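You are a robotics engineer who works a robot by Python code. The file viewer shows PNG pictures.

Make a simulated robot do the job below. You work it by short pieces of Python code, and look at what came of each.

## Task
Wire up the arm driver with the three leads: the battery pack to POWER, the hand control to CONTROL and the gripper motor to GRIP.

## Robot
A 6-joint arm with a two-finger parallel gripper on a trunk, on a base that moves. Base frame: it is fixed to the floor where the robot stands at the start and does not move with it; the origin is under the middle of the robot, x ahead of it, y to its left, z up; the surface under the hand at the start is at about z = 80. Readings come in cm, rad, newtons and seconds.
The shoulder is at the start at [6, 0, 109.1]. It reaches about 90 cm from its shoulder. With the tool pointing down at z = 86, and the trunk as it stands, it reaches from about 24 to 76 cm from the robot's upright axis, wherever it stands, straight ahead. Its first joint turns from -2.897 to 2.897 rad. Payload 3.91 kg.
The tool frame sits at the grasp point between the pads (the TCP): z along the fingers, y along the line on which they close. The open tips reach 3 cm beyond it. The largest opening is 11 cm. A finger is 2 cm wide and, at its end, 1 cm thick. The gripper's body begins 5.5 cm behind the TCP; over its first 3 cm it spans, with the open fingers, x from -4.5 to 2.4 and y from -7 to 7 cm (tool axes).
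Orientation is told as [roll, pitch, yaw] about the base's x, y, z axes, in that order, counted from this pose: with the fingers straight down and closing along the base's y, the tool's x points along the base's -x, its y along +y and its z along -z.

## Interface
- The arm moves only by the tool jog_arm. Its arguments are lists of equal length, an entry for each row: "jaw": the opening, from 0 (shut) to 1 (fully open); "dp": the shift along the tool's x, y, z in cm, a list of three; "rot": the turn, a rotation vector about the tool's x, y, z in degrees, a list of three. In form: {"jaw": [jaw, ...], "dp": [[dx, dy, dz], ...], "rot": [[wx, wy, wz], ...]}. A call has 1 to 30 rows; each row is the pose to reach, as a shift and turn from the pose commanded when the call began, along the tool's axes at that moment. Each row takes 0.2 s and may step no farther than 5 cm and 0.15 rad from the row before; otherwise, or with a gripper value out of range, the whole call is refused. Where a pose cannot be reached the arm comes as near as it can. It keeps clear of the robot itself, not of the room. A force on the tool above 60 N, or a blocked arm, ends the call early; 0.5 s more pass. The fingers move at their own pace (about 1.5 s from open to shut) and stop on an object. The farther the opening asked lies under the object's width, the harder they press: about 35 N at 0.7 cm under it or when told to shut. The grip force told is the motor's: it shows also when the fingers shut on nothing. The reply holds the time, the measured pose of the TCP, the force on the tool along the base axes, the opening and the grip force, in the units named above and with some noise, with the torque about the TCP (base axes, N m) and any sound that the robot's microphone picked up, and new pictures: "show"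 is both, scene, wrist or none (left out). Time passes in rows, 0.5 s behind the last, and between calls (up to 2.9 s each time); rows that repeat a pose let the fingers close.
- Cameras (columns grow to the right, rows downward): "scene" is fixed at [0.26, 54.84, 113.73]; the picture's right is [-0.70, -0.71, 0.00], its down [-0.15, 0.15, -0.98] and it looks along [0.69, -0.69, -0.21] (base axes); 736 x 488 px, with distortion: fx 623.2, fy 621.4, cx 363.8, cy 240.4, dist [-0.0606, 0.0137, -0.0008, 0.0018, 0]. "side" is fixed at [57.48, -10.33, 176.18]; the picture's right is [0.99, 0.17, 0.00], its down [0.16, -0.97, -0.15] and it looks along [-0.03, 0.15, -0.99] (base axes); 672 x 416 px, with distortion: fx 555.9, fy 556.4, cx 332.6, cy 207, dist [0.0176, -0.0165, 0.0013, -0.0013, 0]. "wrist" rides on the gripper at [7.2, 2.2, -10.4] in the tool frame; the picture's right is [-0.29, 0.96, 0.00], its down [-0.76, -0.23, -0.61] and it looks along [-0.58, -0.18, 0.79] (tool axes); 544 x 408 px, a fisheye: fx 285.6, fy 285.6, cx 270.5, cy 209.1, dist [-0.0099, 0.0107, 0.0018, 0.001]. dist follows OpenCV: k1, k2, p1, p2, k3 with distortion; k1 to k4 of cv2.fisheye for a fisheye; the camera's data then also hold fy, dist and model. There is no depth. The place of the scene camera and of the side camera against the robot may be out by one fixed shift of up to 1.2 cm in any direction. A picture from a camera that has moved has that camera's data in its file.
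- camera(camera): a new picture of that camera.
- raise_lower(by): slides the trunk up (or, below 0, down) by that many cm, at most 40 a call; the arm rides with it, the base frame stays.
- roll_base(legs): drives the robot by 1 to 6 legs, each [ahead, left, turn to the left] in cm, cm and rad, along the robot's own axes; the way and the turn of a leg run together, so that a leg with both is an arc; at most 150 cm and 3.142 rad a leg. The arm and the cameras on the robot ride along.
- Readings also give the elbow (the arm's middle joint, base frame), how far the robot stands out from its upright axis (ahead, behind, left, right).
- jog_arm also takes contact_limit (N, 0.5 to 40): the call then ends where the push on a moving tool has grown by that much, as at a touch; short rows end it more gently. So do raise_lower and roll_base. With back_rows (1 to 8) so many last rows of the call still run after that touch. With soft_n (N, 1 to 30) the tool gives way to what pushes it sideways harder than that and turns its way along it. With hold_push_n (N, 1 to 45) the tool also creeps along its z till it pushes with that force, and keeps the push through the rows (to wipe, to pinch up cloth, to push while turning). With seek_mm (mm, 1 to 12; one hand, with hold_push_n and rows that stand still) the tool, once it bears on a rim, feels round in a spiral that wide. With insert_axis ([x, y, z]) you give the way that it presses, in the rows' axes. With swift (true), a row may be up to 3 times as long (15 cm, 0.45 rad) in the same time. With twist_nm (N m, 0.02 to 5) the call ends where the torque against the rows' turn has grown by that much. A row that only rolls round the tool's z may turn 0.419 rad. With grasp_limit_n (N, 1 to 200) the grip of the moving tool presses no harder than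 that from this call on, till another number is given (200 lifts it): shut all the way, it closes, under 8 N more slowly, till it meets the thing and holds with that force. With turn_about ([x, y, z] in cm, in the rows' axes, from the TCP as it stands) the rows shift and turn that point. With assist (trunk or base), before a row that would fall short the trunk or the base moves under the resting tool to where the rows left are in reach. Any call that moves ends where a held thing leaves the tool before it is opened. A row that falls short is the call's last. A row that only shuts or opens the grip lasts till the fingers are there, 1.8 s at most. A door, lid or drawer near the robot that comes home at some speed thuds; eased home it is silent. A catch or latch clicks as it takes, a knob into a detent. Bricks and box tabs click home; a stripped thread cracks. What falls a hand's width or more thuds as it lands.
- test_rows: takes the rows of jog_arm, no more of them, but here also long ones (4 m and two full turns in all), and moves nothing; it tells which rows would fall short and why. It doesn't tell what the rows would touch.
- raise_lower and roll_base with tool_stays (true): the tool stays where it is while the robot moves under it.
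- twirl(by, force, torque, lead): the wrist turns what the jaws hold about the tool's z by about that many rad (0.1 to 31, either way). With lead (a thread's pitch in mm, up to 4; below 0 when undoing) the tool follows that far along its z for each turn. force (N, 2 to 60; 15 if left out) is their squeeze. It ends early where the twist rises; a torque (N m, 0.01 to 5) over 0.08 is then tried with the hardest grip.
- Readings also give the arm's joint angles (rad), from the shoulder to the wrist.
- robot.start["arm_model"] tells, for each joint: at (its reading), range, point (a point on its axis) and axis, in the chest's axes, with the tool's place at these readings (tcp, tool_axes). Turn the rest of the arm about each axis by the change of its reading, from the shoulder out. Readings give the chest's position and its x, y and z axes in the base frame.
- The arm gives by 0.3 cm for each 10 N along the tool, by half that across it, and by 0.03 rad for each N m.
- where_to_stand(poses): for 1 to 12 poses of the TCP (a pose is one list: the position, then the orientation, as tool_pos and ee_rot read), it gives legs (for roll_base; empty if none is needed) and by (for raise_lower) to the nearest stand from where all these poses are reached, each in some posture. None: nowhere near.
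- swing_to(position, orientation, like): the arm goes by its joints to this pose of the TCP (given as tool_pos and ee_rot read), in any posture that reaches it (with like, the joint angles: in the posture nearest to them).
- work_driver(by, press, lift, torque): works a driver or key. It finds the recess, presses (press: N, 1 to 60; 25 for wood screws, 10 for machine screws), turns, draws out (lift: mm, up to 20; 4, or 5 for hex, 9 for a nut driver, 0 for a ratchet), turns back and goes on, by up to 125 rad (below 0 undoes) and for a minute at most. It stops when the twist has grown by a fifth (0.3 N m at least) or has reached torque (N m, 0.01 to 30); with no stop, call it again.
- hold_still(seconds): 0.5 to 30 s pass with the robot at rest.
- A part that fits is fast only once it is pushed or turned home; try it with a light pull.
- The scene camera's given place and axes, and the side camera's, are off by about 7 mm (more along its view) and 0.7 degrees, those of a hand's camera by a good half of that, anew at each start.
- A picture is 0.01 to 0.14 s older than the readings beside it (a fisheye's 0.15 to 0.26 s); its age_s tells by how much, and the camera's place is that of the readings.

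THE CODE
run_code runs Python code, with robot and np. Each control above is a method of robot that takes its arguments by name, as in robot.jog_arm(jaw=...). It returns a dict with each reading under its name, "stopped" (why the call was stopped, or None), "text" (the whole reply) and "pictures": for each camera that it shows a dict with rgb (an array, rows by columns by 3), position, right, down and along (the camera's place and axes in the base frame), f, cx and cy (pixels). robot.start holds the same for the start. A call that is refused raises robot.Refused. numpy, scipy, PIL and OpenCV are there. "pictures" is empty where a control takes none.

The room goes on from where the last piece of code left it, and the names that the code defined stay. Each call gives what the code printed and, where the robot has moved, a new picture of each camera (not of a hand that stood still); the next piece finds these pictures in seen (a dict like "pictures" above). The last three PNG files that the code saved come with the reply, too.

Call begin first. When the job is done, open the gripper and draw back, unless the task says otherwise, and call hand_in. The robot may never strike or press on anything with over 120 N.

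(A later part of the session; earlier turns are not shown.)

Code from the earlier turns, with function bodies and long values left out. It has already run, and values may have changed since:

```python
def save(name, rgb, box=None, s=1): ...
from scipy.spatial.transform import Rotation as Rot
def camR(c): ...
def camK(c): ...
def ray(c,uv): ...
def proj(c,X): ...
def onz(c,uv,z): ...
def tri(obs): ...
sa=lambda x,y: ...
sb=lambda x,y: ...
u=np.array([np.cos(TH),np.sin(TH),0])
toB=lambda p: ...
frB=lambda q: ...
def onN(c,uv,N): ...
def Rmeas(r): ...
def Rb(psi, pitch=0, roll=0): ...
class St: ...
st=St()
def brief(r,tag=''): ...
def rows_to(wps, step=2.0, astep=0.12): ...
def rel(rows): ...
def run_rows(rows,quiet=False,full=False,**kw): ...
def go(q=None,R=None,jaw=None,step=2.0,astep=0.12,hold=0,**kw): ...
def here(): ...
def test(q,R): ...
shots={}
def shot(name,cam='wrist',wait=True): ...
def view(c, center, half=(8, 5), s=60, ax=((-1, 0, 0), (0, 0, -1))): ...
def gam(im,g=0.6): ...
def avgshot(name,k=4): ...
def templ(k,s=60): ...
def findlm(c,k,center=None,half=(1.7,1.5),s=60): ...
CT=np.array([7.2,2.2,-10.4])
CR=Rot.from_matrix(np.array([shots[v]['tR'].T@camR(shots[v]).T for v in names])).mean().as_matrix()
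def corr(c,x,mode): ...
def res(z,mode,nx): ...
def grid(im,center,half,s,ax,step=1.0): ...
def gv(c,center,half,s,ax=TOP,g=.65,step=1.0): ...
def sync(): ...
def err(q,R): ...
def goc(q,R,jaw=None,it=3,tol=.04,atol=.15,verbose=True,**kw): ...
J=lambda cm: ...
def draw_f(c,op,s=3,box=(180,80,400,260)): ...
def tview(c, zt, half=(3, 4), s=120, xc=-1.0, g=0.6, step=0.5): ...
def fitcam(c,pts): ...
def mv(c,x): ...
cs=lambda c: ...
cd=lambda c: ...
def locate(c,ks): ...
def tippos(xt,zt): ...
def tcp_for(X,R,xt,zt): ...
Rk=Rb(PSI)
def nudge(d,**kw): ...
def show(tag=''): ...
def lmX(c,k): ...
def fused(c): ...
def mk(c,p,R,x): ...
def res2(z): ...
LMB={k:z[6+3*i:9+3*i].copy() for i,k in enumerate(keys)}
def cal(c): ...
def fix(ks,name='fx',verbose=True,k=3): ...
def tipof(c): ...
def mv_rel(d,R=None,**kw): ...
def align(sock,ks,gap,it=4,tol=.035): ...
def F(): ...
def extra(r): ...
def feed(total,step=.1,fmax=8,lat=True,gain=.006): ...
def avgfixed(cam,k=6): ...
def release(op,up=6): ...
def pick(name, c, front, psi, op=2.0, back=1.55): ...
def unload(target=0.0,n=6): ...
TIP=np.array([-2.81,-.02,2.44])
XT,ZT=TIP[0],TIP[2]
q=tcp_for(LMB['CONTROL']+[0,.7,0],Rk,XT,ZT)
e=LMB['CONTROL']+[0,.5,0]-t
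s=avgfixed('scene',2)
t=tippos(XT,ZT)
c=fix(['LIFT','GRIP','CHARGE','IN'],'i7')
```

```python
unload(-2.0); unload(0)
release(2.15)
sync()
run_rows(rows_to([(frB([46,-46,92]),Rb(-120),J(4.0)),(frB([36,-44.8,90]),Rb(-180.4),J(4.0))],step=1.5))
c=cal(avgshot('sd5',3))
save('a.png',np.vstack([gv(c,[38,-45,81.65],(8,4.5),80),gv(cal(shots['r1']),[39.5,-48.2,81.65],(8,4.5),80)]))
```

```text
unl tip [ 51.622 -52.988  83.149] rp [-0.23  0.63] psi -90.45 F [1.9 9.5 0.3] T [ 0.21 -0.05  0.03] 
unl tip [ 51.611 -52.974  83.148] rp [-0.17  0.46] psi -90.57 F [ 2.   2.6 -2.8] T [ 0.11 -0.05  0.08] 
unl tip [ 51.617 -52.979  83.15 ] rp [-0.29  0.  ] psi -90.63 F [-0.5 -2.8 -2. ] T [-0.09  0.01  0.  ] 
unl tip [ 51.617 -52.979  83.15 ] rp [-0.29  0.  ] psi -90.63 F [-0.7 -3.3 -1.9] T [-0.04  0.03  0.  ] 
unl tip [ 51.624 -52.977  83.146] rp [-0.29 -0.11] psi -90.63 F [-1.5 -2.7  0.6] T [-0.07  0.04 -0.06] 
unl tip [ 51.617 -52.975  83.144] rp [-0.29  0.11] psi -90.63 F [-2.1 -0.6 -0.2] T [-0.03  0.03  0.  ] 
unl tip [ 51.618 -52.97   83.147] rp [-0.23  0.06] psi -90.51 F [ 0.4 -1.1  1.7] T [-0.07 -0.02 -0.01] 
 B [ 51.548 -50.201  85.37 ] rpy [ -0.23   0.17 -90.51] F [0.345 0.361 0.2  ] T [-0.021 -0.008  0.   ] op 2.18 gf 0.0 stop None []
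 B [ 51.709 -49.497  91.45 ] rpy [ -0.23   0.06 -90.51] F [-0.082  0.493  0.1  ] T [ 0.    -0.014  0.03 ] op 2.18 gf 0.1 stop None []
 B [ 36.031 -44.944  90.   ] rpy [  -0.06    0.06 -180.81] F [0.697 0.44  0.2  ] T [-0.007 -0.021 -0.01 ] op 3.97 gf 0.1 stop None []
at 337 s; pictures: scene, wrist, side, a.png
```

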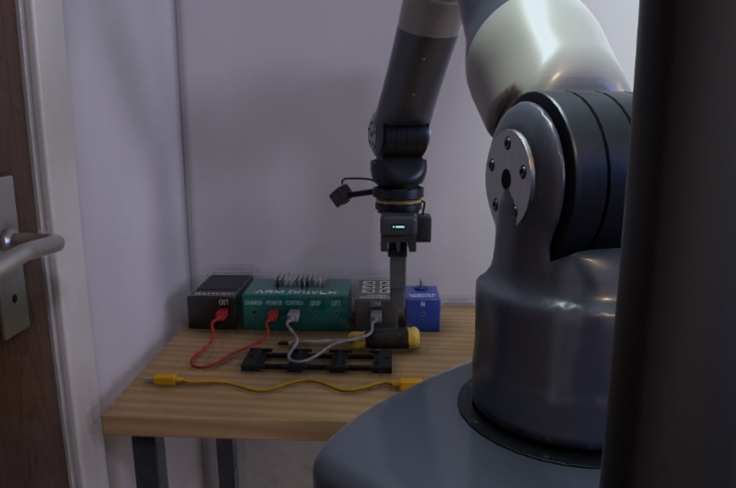

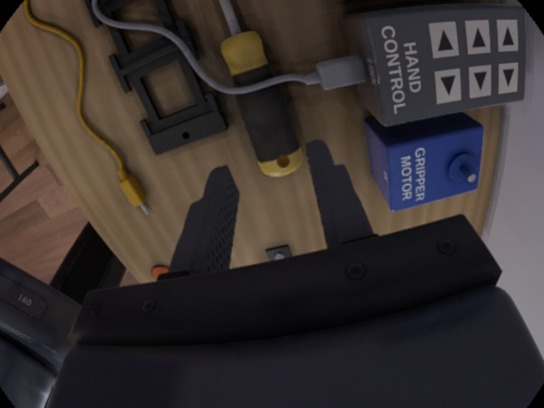

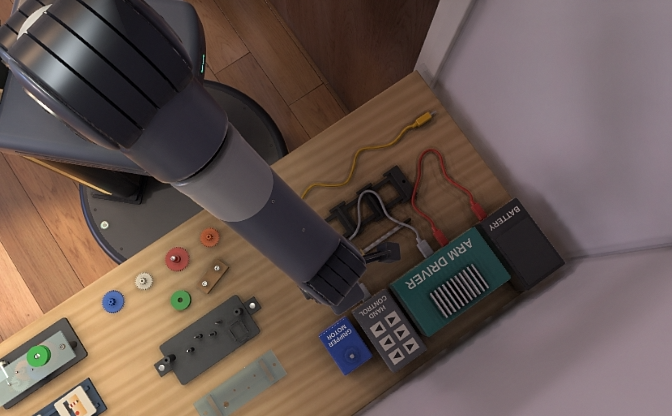

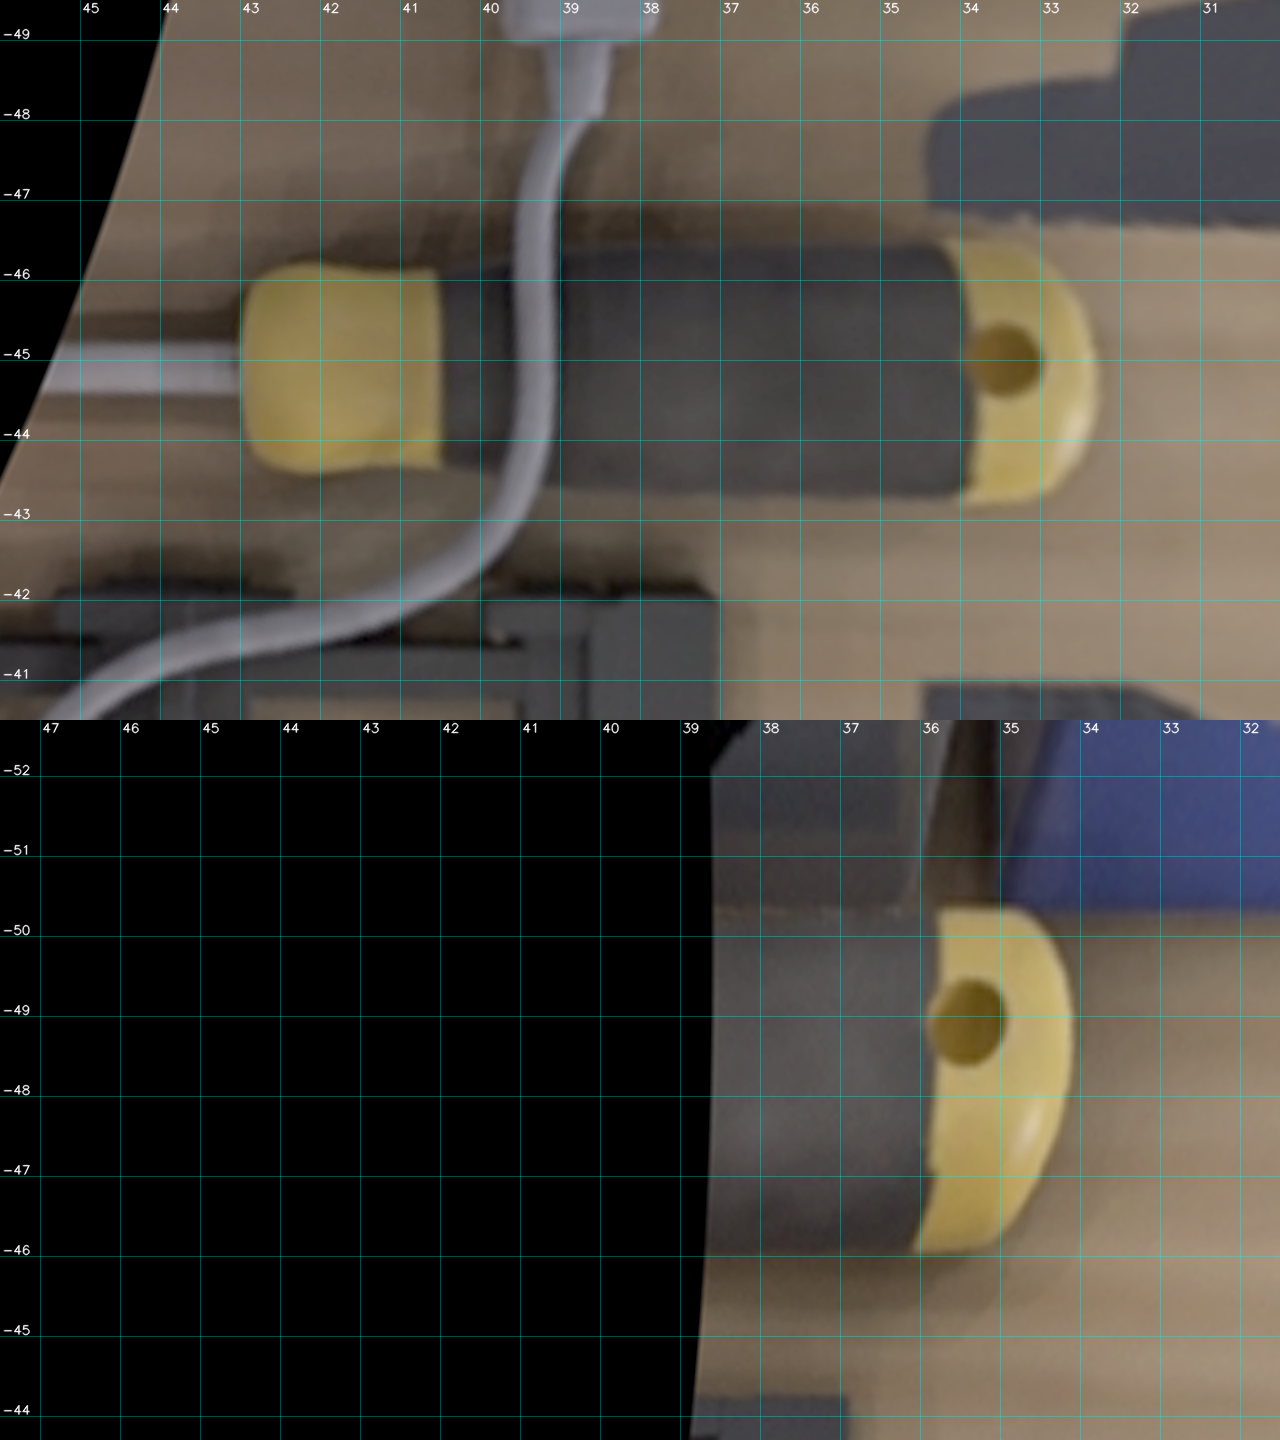

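```python
def RU(deg): return Rot.from_rotvec(np.radians(deg)*u).as_matrix()@Rb(-180.3)
A=np.array([35.8,-44.89,81.68])
def tcpA(A,deg,back=0): return A-toB(RU(deg)@np.array([0,0,2.6+back]))
st.p=c['tp'].copy(); st.R=c['tR'].copy()
print(tcpA(A,18,5),tcpA(A,18))
go(tcpA(A,18,5),RU(18),J(4.0),step=1)
r=go(tcpA(A,18),RU(18),step=.4,contact_limit=3)
if not r['stopped']:
    go(None,None,J(2.0),hold=1,grasp_limit_n=20); print(F())
    c=cal(shot('sd6'))
```

```text
[ 35.8   -47.239  88.908] [ 35.8   -45.693  84.153]
 B [ 35.869 -47.183  89.01 ] rpy [ -17.99   -0.17 -180.06] F [-0.845 -0.161 -0.5  ] T [-0.008  0.035  0.01 ] op 3.97 gf 0.1 stop None []
 B [ 35.652 -45.716  84.11 ] rpy [ -17.88   -0.11 -180.18] F [-0.141 -0.003  1.   ] T [0.014 0.    0.01 ] op 3.97 gf 0.1 stop None []
 B [ 35.882 -45.549  84.15 ] rpy [ -17.99   -0.46 -180.29] F [ 0.214 -0.066 -0.2  ] T [-0.022  0.035  0.   ] op 3.18 gf 20.9 stop None []
[-0.191  0.017 -0.1  ]
at 343 s; pictures: scene, wrist, side
```

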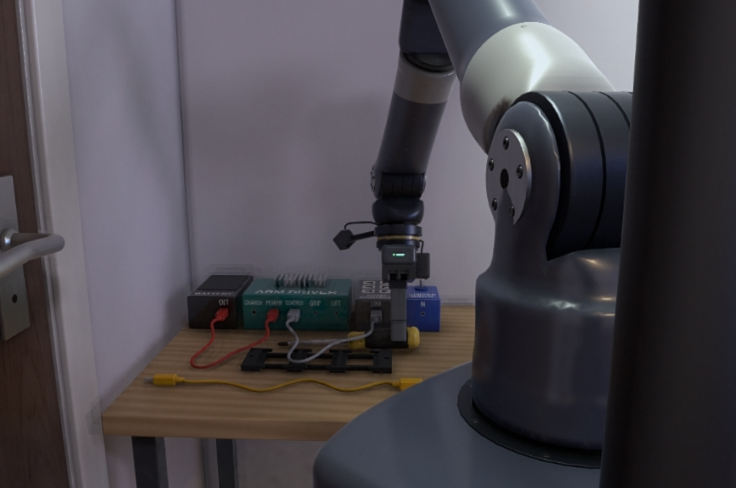

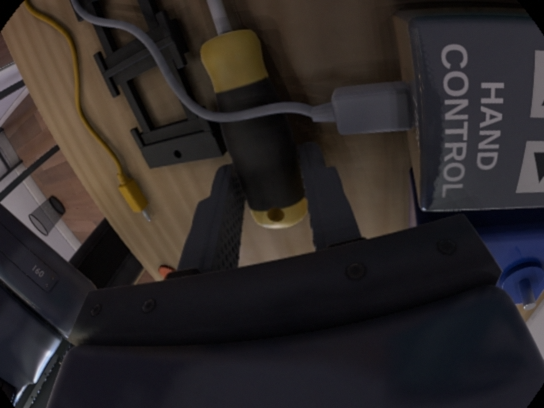

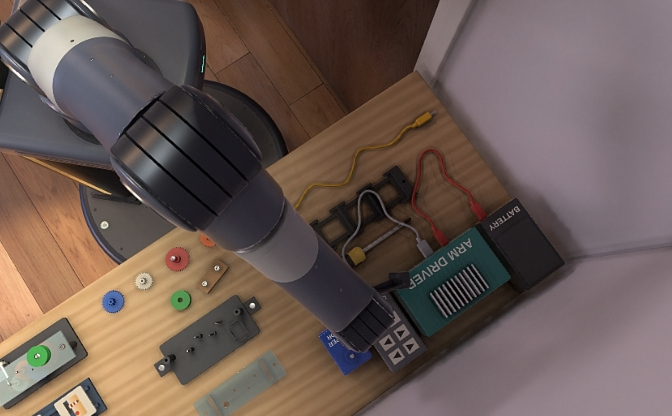

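```python
rows=[]
for i in range(1,13):
    f=i/12; Ai=A+[0,0,.08]+np.array([1.2,0,0])*f; dg=18-22*f
    rows.append((frB(tcpA(Ai,dg)),RU(dg),st.jaw))
r=run_rows(rows,contact_limit=5)
if not r['stopped']:
    go(here()+[0,0,-.08]); print(F())
    go(None,None,J(3.75),hold=3)
    p=here(); go(p-toB(st.R@np.array([0,0,1.5])),step=.3); go(here()+[0,0,4.5],step=1)
    go([36,-44.8,90],Rb(-180.4),grasp_limit_n=200)
    c=cal(avgshot('sd7',3))
    save('a.png',gv(c,[38,-45,81.65],(8,4.5),80)); print(toB(c['position']))
```

```text
B [ 37.033 -44.546  84.37 ] rpy [   4.18    0.4  -180.35] F [-0.01   0.424 -1.   ] T [-0.001  0.057  0.02 ] op 3.18 gf 20.5 stop None []
 B [ 36.912 -44.5    84.28 ] rpy [   4.18    0.4  -180.35] F [-0.342 -0.503 -1.4  ] T [0.013 0.057 0.01 ] op 3.18 gf 20.5 stop None []
[-0.342 -0.503 -1.4  ]
 B [ 37.054 -44.525  84.21 ] rpy [   4.24   -0.17 -180.35] F [0.562 0.154 0.1  ] T [ 0.028  0.015 -0.01 ] op 3.71 gf 0.1 stop None []
 B [ 37.055 -44.249  85.85 ] rpy [   4.24   -0.17 -180.35] F [0.848 0.019 0.   ] T [ 0.    -0.014  0.05 ] op 3.71 gf 0.0 stop None []
 B [ 37.036 -44.355  90.25 ] rpy [   4.24   -0.17 -180.35] F [0.349 0.22  0.   ] T [-0.02  -0.036  0.   ] op 3.71 gf 0.1 stop None []
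 B [ 35.982 -44.676  89.92 ] rpy [   0.17    0.   -180.29] F [-0.506  0.484  0.8  ] T [ 0.028  0.001 -0.02 ] op 3.71 gf 0.1 stop None []
[ 43.077 -46.784 100.029]
at 352 s; pictures: scene, wrist, side, a.png
```

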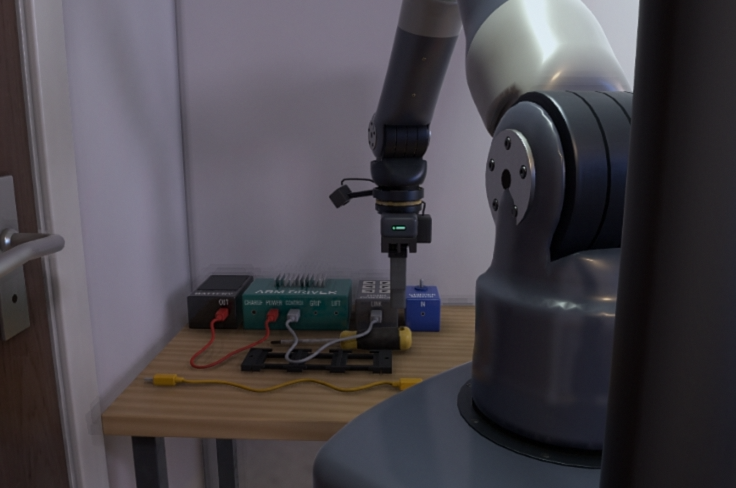

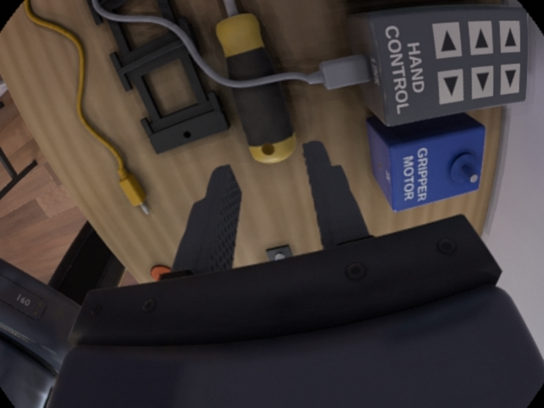

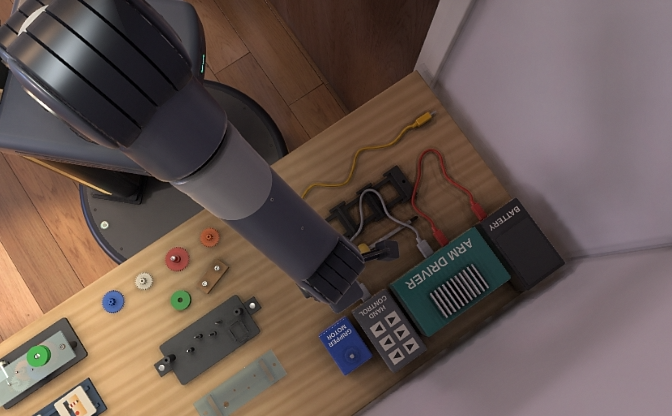

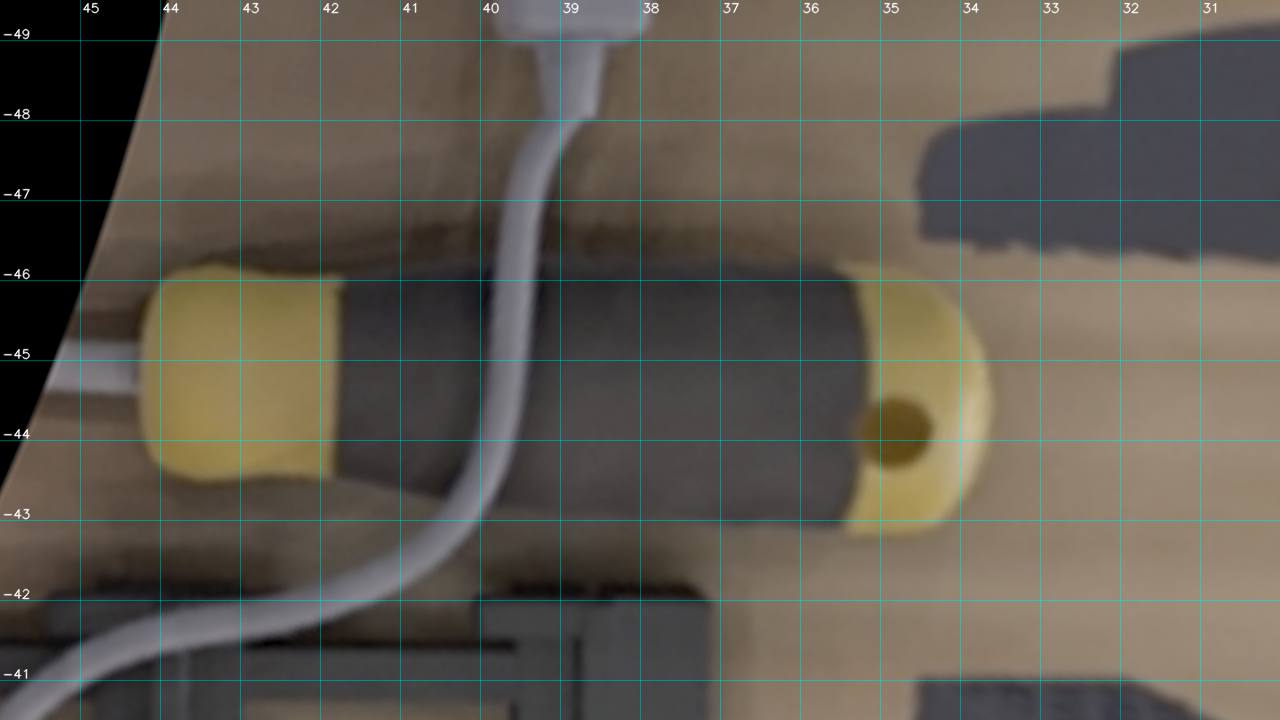

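```python
sync()
run_rows(rows_to([(frB([35,-33,89]),Rb(-180.4),J(2.3)),(frB([34.9,-31.5,86]),Rb(-180.4),J(2.3))],step=1.2))
c=cal(avgshot('y1',2))
save('a.png',gv(c,[35,-31.5,81.2],(6,4.5),100))
```

```text
B [ 35.073 -31.428  85.98 ] rpy [   0.06   -0.06 -180.29] F [-0.151  0.421 -0.8  ] T [-0.015  0.028  0.01 ] op 2.3 gf 0.1 stop None []
at 356 s; pictures: scene, wrist, side, a.png
```

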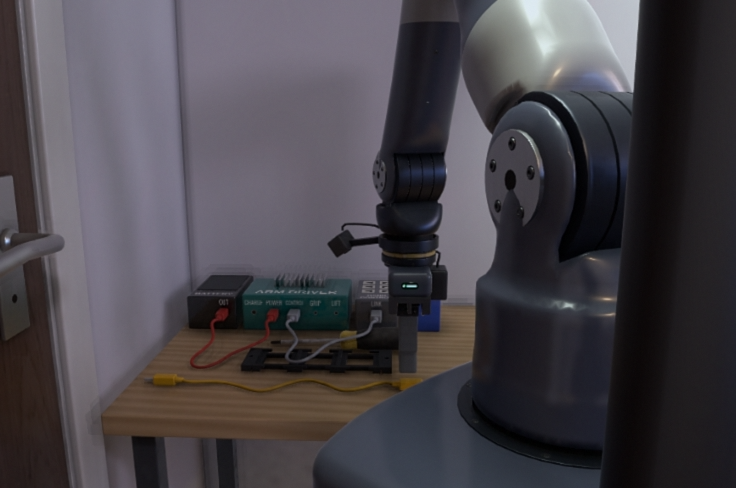

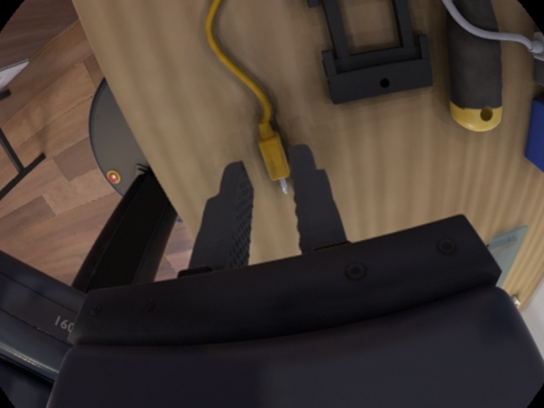

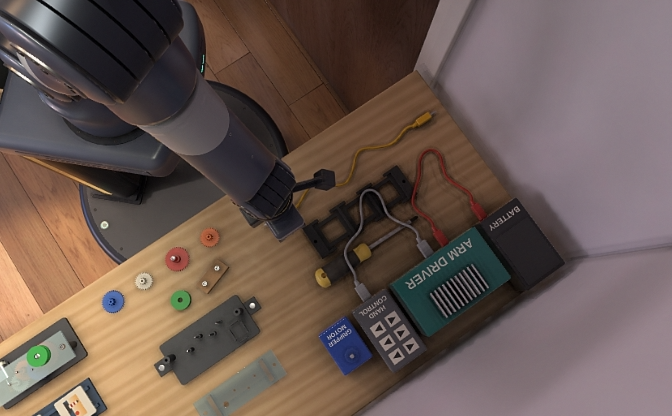

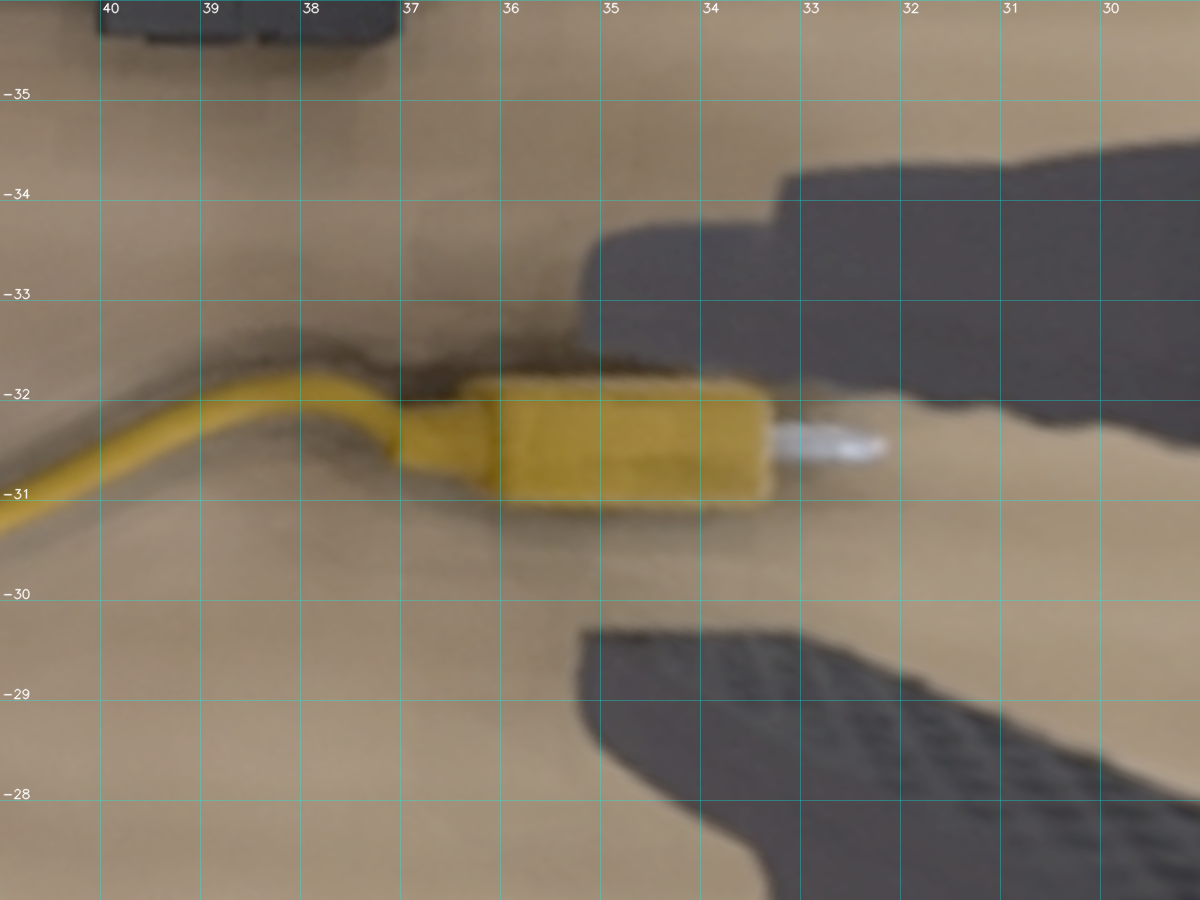

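```python
if pick('yelR',c,[33.3,-31.55],-180.4,2.3,back=1.6):
    c0=cal(shot('y2'))
    mv_rel([0,0,4],step=.7)
    c=cal(shot('y3')); brief(st.r); print('fused grasp z',c0['tp'][2])
    save('a.png',np.hstack([tview(c0,1.88),tview(c,1.88)]))
    sync()
    run_rows(rows_to([(frB([29,-31,88]),Rb(-178),0),(frB([28,-37,89]),Rb(-148),0),(frB([30.5,-44,88.5]),Rb(-110),0),(frB([31.98,-47.7,87.8]),Rk,0)],step=.8,astep=.07))
    s=avgfixed('scene',2); save('b.png',gam(s['rgb'],.7),(130,250,490,430),4)
```

```text
B [ 34.546 -31.546  83.61 ] rpy [   0.06   -0.06 -180.29] F [ 0.415  0.434 -0.3  ] T [ 0.    -0.014 -0.01 ] op 2.3 gf 0.1 stop None []
!! off by [-0.241 -0.075  0.25 ]
touch z 82.8 [-0.72   0.549  0.9  ]
unexpected touch height
at 360 s; pictures: scene, wrist, side
```

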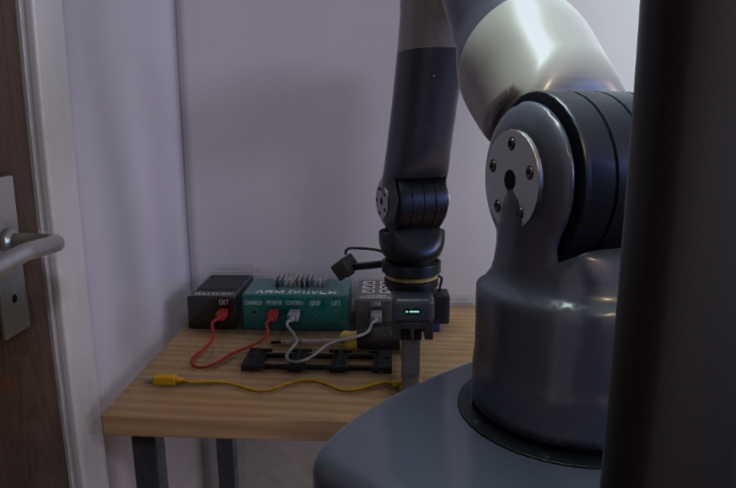

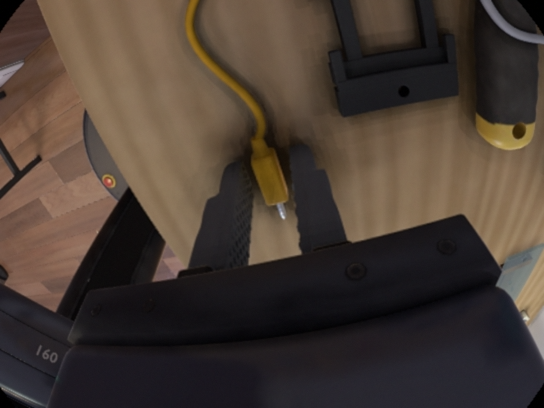

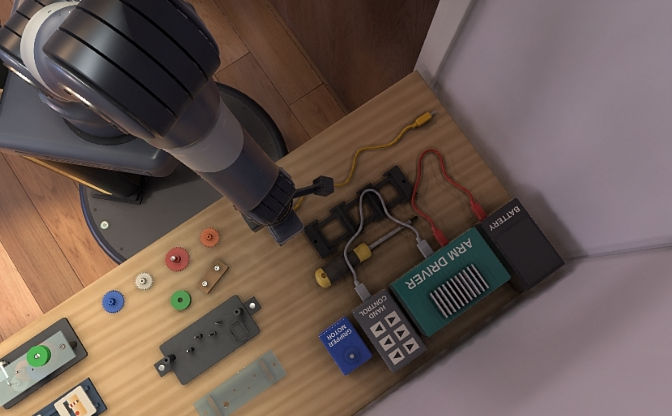

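```python
print(st.r['stopped'])
ca=shot('y2a'); print('camera-based tcp',toB(np.array(ca['position'])-camR(ca).T@CR.T@CT),'reading',toB(ca['tp']),F())
mv_rel([0,0,.13]); go(None,None,0.0,hold=1)
c0=cal(shot('y2'))
mv_rel([0,0,4],step=.7)
c=cal(shot('y3')); brief(st.r); print('fused grasp z',c0['tp'][2],c['tp'][2]-4)
save('a.png',np.hstack([tview(cal(ca),1.8),tview(c,1.88)]))
```

```text
stopped in row 9: the force on the tool changed by as much as was asked; the commanded pose now lies on the row's line, as far along as the tool got
camera-based tcp [ 34.719 -31.637  82.901] reading [ 34.66  -31.586  82.8  ] [-0.763  0.287  1.37 ]
 B [ 34.765 -31.577  83.15 ] rpy [   0.06   -0.06 -180.29] F [-0.345 -0.361 -0.2  ] T [-0.028 -0.029  0.01 ] op 1.07 gf 35.3 stop None []
 B [ 34.791 -31.463  87.05 ] rpy [   0.06   -0.06 -180.29] F [-1.006  0.684 -1.   ] T [-0.008  0.035  0.   ] op 1.07 gf 35.1 stop None []
fused grasp z 83.11609307039159 83.00230962227717
at 365 s; pictures: scene, wrist, side, a.png
```

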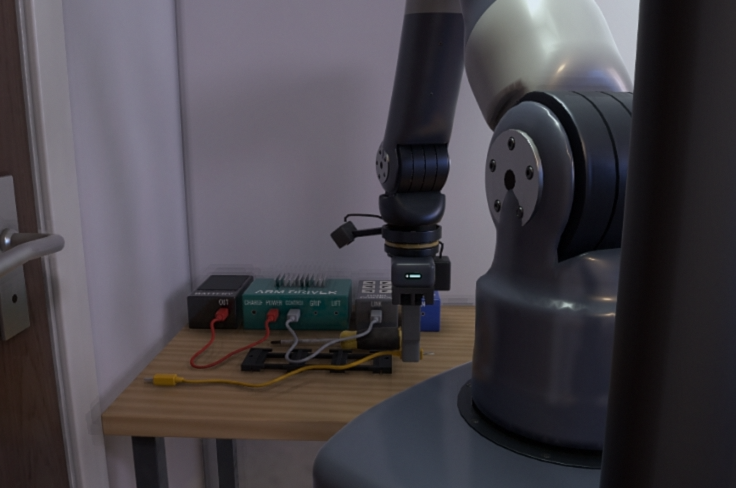

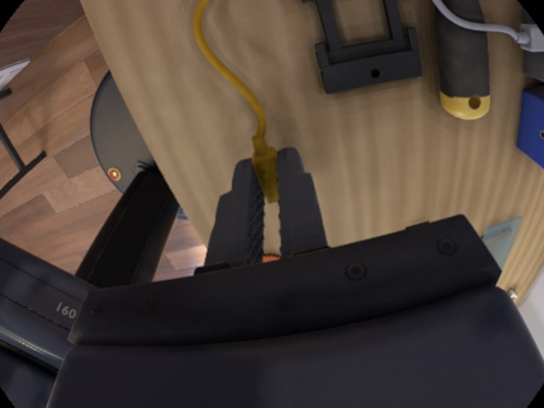

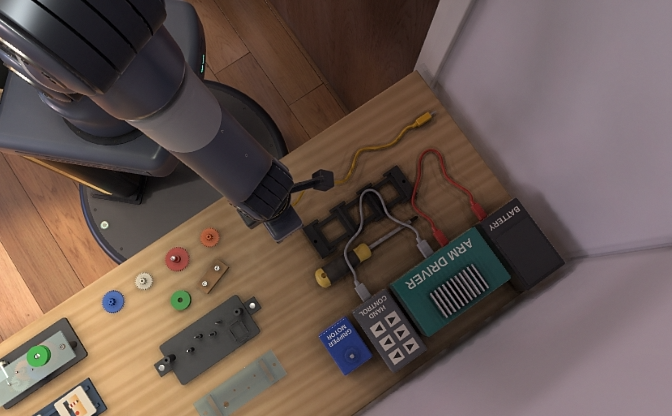

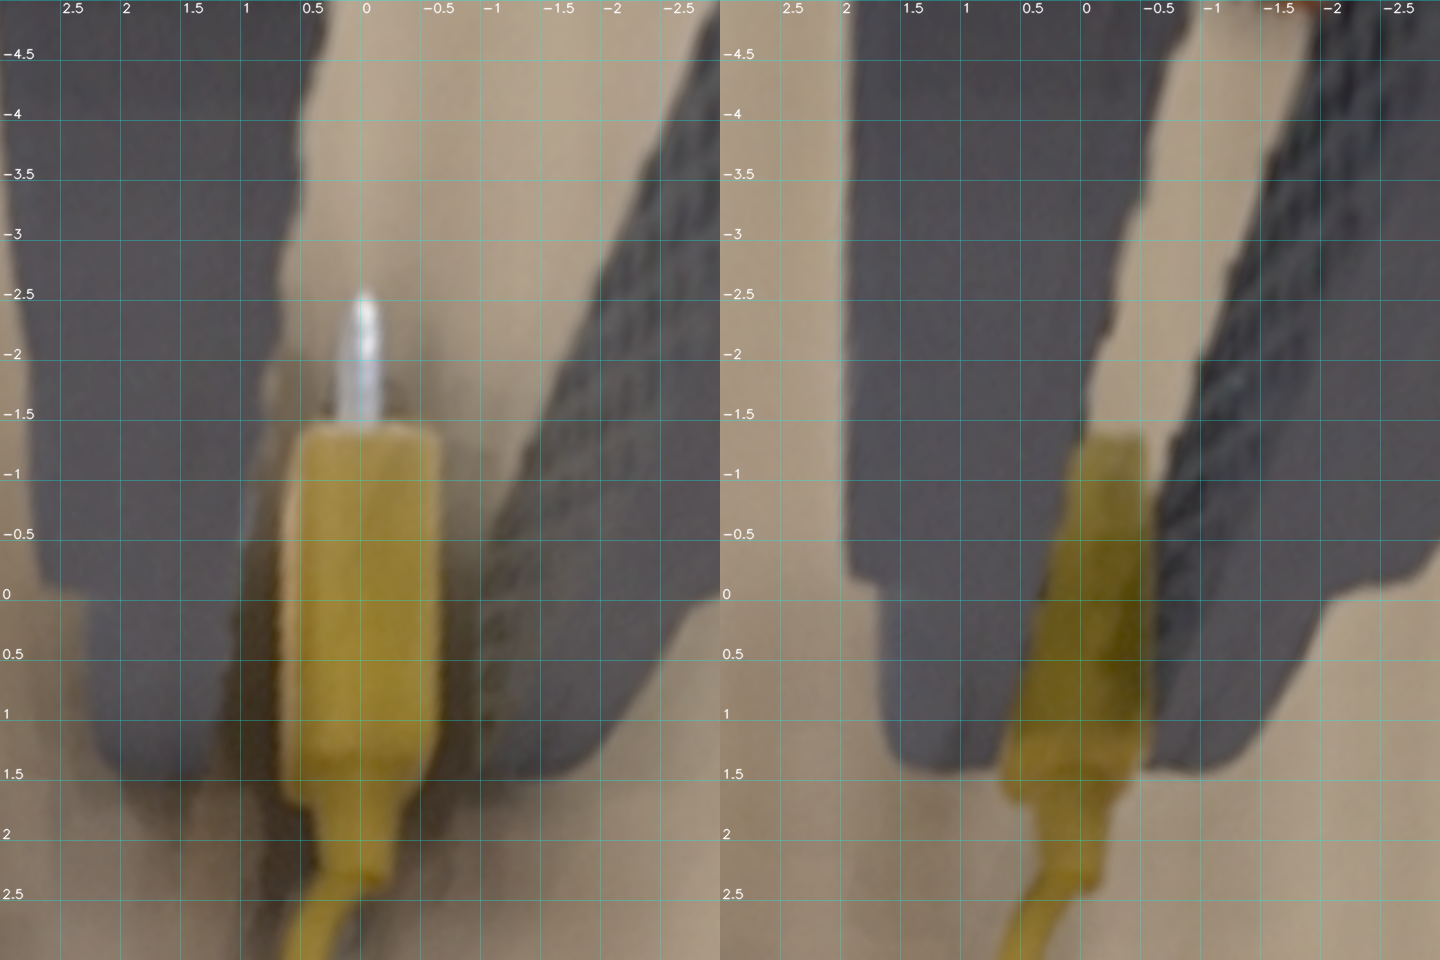

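```python
TIP=np.array([-2.92,-.01,2.49]); XT,ZT=TIP[0],TIP[2]
sync()
run_rows(rows_to([(frB([29,-31,88]),Rb(-178),0),(frB([28,-37,89]),Rb(-148),0),(frB([30.5,-44,88.5]),Rb(-110),0),(frB([31.98,-47.9,87.8]),Rk,0)],step=.8,astep=.07))
s=avgfixed('scene',2); save('b.png',gam(s['rgb'],.7),(130,250,490,430),4)
```

```text
B [ 31.94  -47.951  87.7  ] rpy [ -0.17   0.06 -90.57] F [-0.072  0.069  0.2  ] T [-0.001  0.028 -0.01 ] op 1.07 gf 35.3 stop None []
at 372 s; pictures: scene, wrist, side, b.png
```

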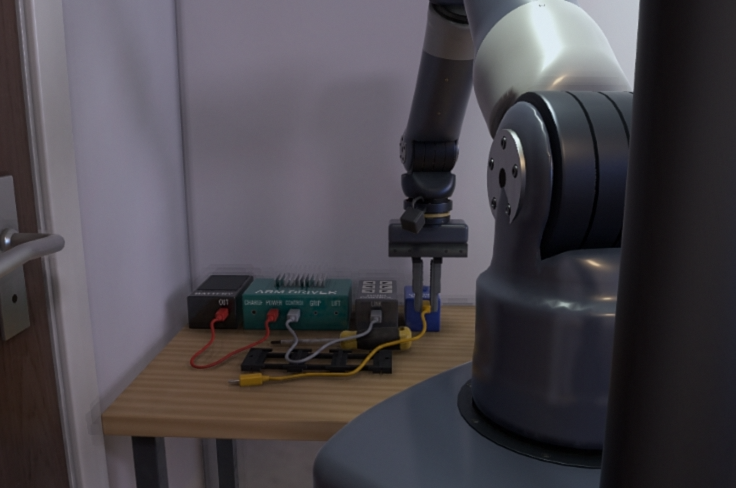

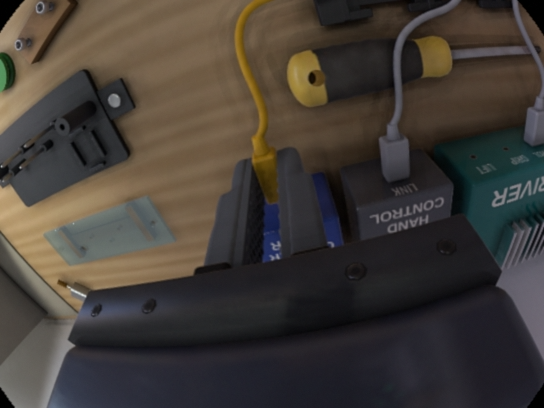

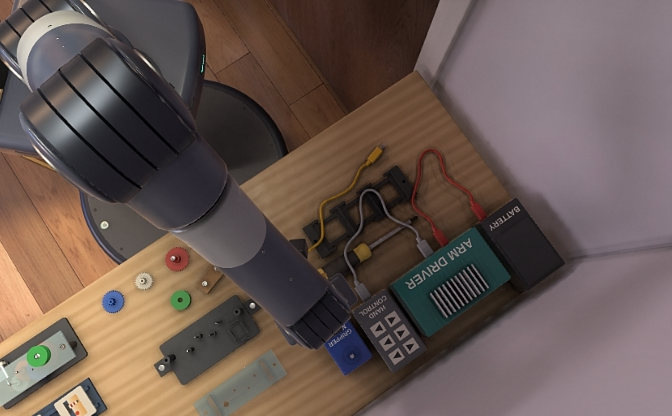

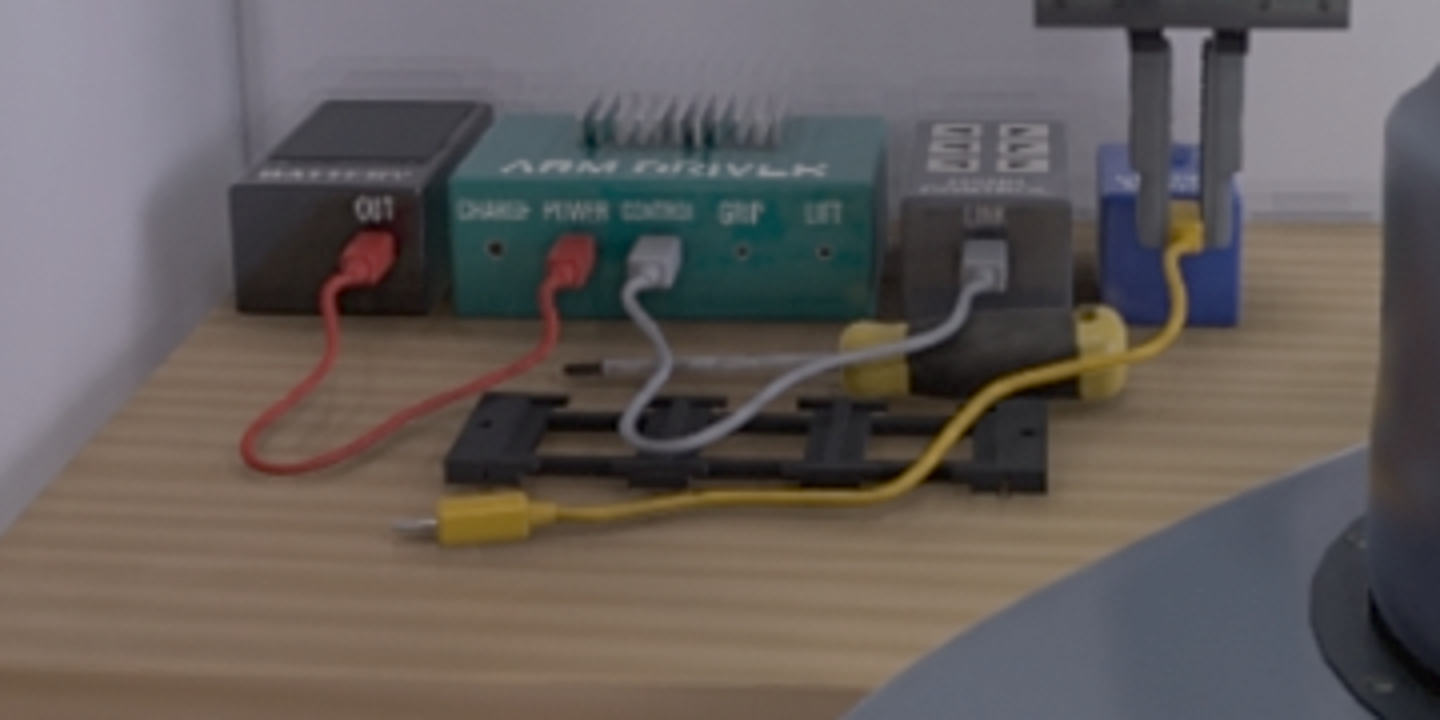

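```python
c=fix(['LIFT','GRIP']); t=tipof(c); e=LMB['IN']+[.75,.5,0]-t; print(e)
mv_rel([e[0],e[1],0]); mv_rel([0,0,e[2]],step=.3,contact_limit=3); show()
c=fix(['IN','LIFT','GRIP']); t=tipof(c); print(t-LMB['IN']); a=tview(c,2.49,g=.45)
c2=fix(['LIFT','GRIP']); print(tipof(c2)-LMB['IN'])
mv_rel(LMB['IN']+[0,.35,0]-t)
c=fix(['LIFT','GRIP']); print(tipof(c)-LMB['IN'])
save('a.png',np.hstack([a,tview(c,2.49,g=.45)]))
```

```text
fix ['LIFT'] corr [-0.05  -0.018 -0.025] maxres 1.0
[ 0.962 -0.24  -2.312]
 tip [ 32.854 -51.12   83.024] rp [0.06 0.11] psi -90.68 F [ 0.6  0.2 -0.1] T [0.01 0.04 0.03] 
  fix ['LIFT', 'GRIP'] corr [-0.051  0.033 -0.062] maxres 1.2
[0.925 0.522 0.054]
  fix ['LIFT', 'GRIP'] corr [-0.033 -0.012 -0.015] maxres 0.6
[0.947 0.472 0.092]
  fix ['LIFT', 'GRIP'] corr [-0.039  0.014 -0.063] maxres 1.3
[-0.012  0.361  0.039]
at 377 s; pictures: scene, wrist, side, a.png
```

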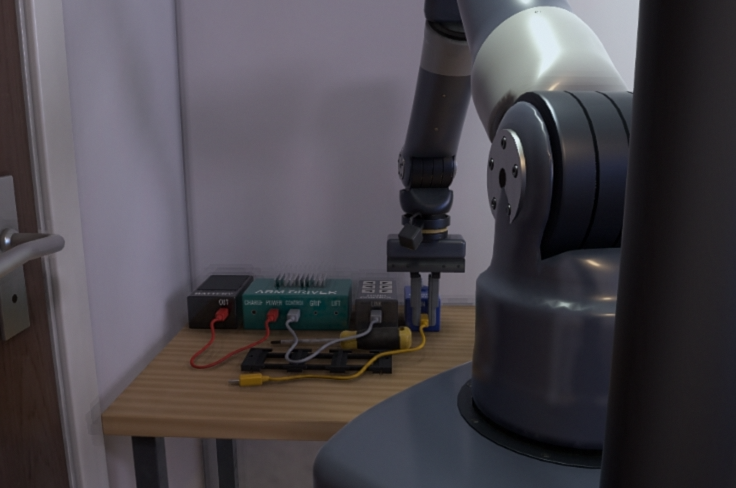

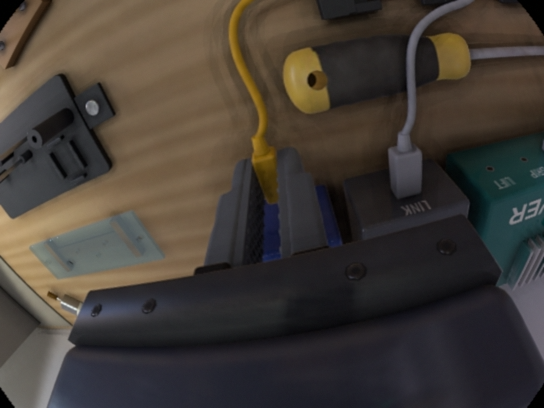

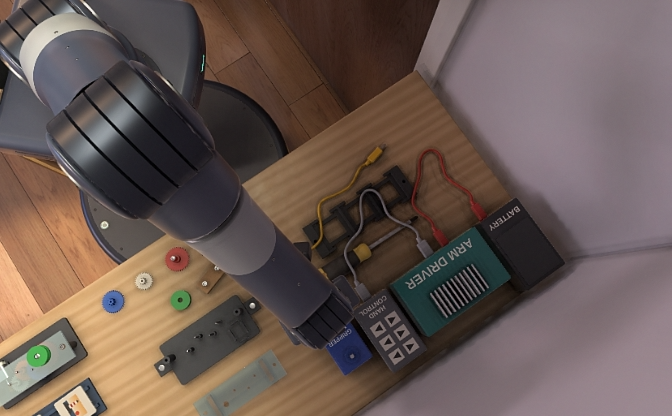

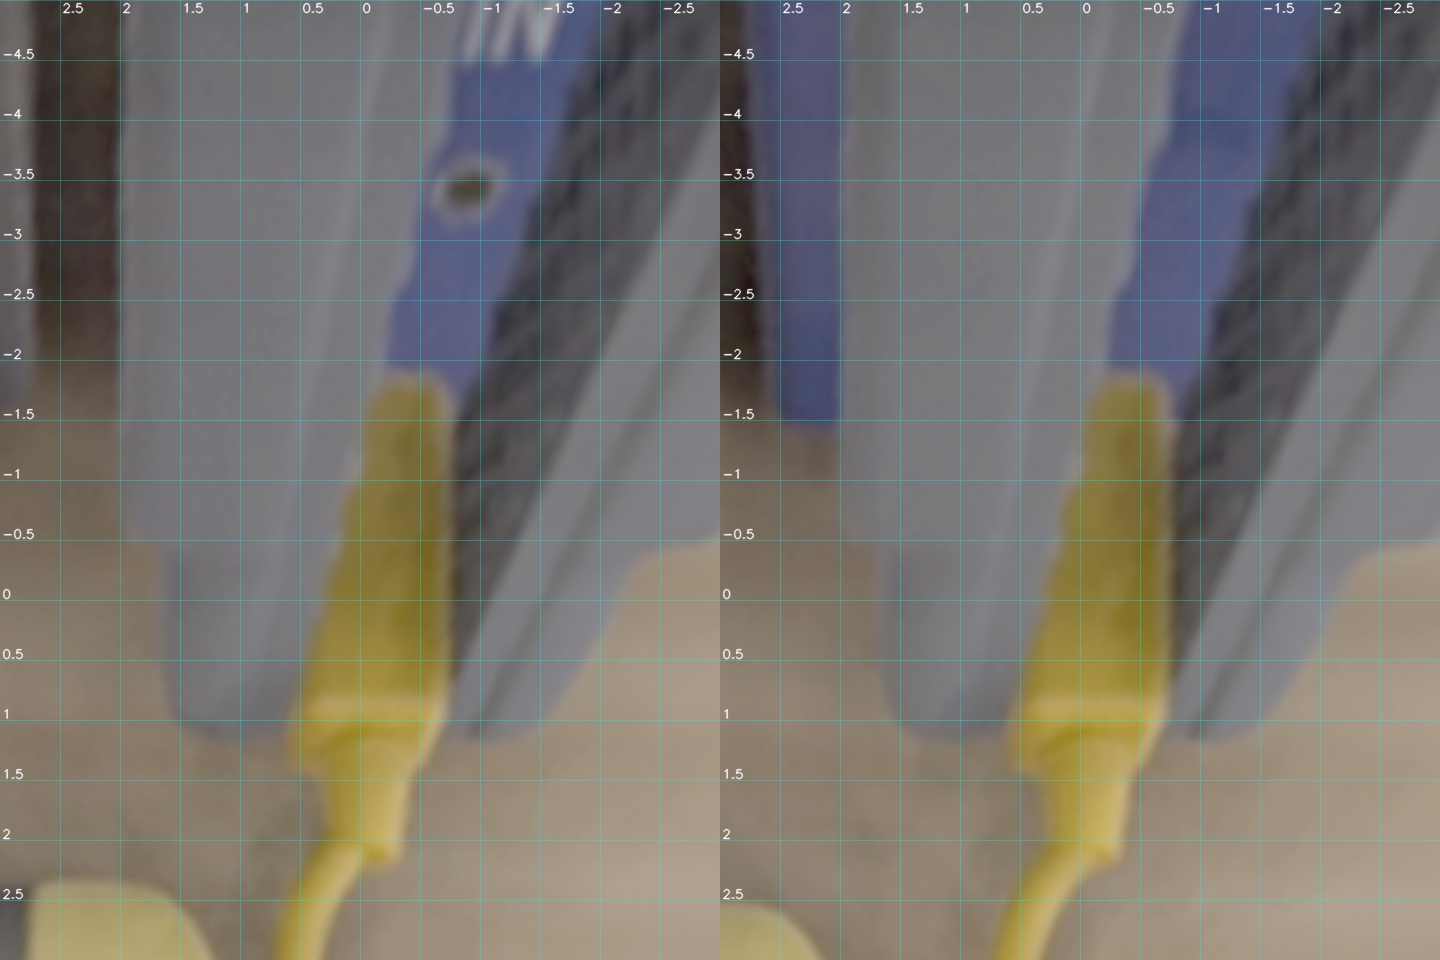

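```python
feed(1.0,fmax=6,gain=.012)
t=tippos(XT,ZT); print('depth',LMB['IN'][1]-t[1])
if LMB['IN'][1]-t[1]>.3: feed(2.2,fmax=15,gain=.012)
c=fix(['LIFT','GRIP'],'i8'); print(tipof(c)-LMB['IN'])
save('a.png',tview(c,1.9,g=.45))
```

```text
0.10 tip [ 31.861 -51.305  82.954] rp [0.06 0.11] psi -90.68 F [ 0.1 -0.1  0.3] T [-0.    0.03 -0.02] 
0.20 tip [ 31.893 -51.446  82.744] rp [0.06 0.11] psi -90.68 F [ 0.1  0.4 -0. ] T [ 0.01 -0.04  0.01] 
0.30 tip [ 31.839 -51.574  82.944] rp [0.06 0.11] psi -90.68 F [-0.4 -0.3 -0.4] T [-0.03 -0.04 -0.02] 
0.40 tip [ 31.871 -51.715  83.024] rp [0.06 0.11] psi -90.68 F [ 0.   0.  -0.3] T [0. 0. 0.] 
0.50 tip [ 31.966 -51.876  82.944] rp [0.06 0.11] psi -90.68 F [0.6 0.4 0.1] T [ 0.01 -0.02  0.01] 
0.60 tip [ 31.96  -51.902  82.953] rp [0.17 0.34] psi -90.51 F [ 1.2  3.3 -0.9] T [ 0.12 -0.03  0.06] 
0.70 tip [ 32.009 -52.064  82.943] rp [0.34 0.34] psi -90.45 F [ 3.4  3.2 -0.3] T [ 0.04 -0.08  0.08] 
0.80 tip [ 32.009 -52.064  82.943] rp [0.34 0.34] psi -90.45 F [ 3.5  2.8 -0.1] T [ 0.05 -0.08  0.09] 
0.90 tip [ 31.95  -52.163  83.043] rp [0.17 0.34] psi -90.68 F [2.6 3.  1.2] T [ 0.07 -0.09  0.07] 
1.00 tip [ 31.969 -52.206  83.051] rp [0.11 0.17] psi -90.68 F [-0.3  3.6  1.3] T [ 0.04 -0.01  0.02] 
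depth 0.5642636470422318
0.10 tip [ 32.048 -52.256  83.014] rp [0.11 0.11] psi -90.68 F [-0.6  2.6  1.6] T [ 0.01  0.02 -0.03] 
0.20 tip [ 32.054 -52.434  82.97 ] rp [0.06 0.4 ] psi -90.74 F [-0.3  3.2 -0.4] T [ 0.08  0.   -0.01] 
0.30 tip [ 32.055 -52.488  82.967] rp [0.06 0.46] psi -90.74 F [-0.1  4.6 -0.6] T [ 0.09 -0.03 -0.01] 
0.40 tip [ 32.056 -52.492  82.955] rp [0.   0.69] psi -90.68 F [-0.5  5.3 -0.4] T [ 0.12 -0.    0.  ] 
0.50 tip [ 31.989 -52.524  82.979] rp [-0.11  0.8 ] psi -90.68 F [-0.8  6.   0.3] T [0.14 0.02 0.01] 
0.60 tip [ 31.988 -52.588  82.979] rp [-0.06  0.8 ] psi -90.63 F [0.  8.3 1. ] T [0.18 0.03 0.02] 
0.70 tip [ 32.01  -52.608  83.029] rp [-0.06  0.8 ] psi -90.63 F [0.1 9.2 0.6] T [0.2  0.03 0.02] 
0.80 tip [ 32.007 -52.625  83.042] rp [0.11 0.74] psi -90.57 F [ 1.6 10.1  1.2] T [ 0.23 -0.01  0.03] 
0.90 tip [ 32.009 -52.67   83.036] rp [0.06 0.86] psi -90.63 F [ 0.1 10.7  1.3] T [0.21 0.02 0.03] 
1.00 tip [ 32.007 -52.67   83.036] rp [0.   0.86] psi -90.63 F [ 0.3 10.9  1.1] T [0.21 0.   0.  ] 
1.10 tip [ 31.937 -52.981  82.841] rp [0.   0.57] psi -90.74 F [-0.5  7.6  2.6] T [0.11 0.01 0.03] 
    ['heard: snap']
1.20 tip [ 31.967 -53.071  82.964] rp [0.   0.92] psi -90.63 F [-0.6  9.1  0.7] T [0.18 0.   0.  ] 
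1.30 tip [ 31.968 -53.076  82.961] rp [0.11 0.97] psi -90.57 F [ 1.9 12.5  0.6] T [ 0.22 -0.03  0.07] 
1.40 tip [ 31.967 -53.075  82.962] rp [0.   1.15] psi -90.63 F [-0.4 14.3  1.1] T [ 0.26 -0.04 -0.01] 
1.50 tip [ 31.967 -53.07   82.956] rp [0.   1.26] psi -90.63 F [-0.5 16.   1.9] T [ 0.25 -0.02 -0.01] 
  fix ['LIFT', 'GRIP'] corr [0.035 0.018 0.012] maxres 0.7
[ 0.01  -1.404 -0.03 ]
at 395 s; pictures: scene, wrist, side, a.png
```

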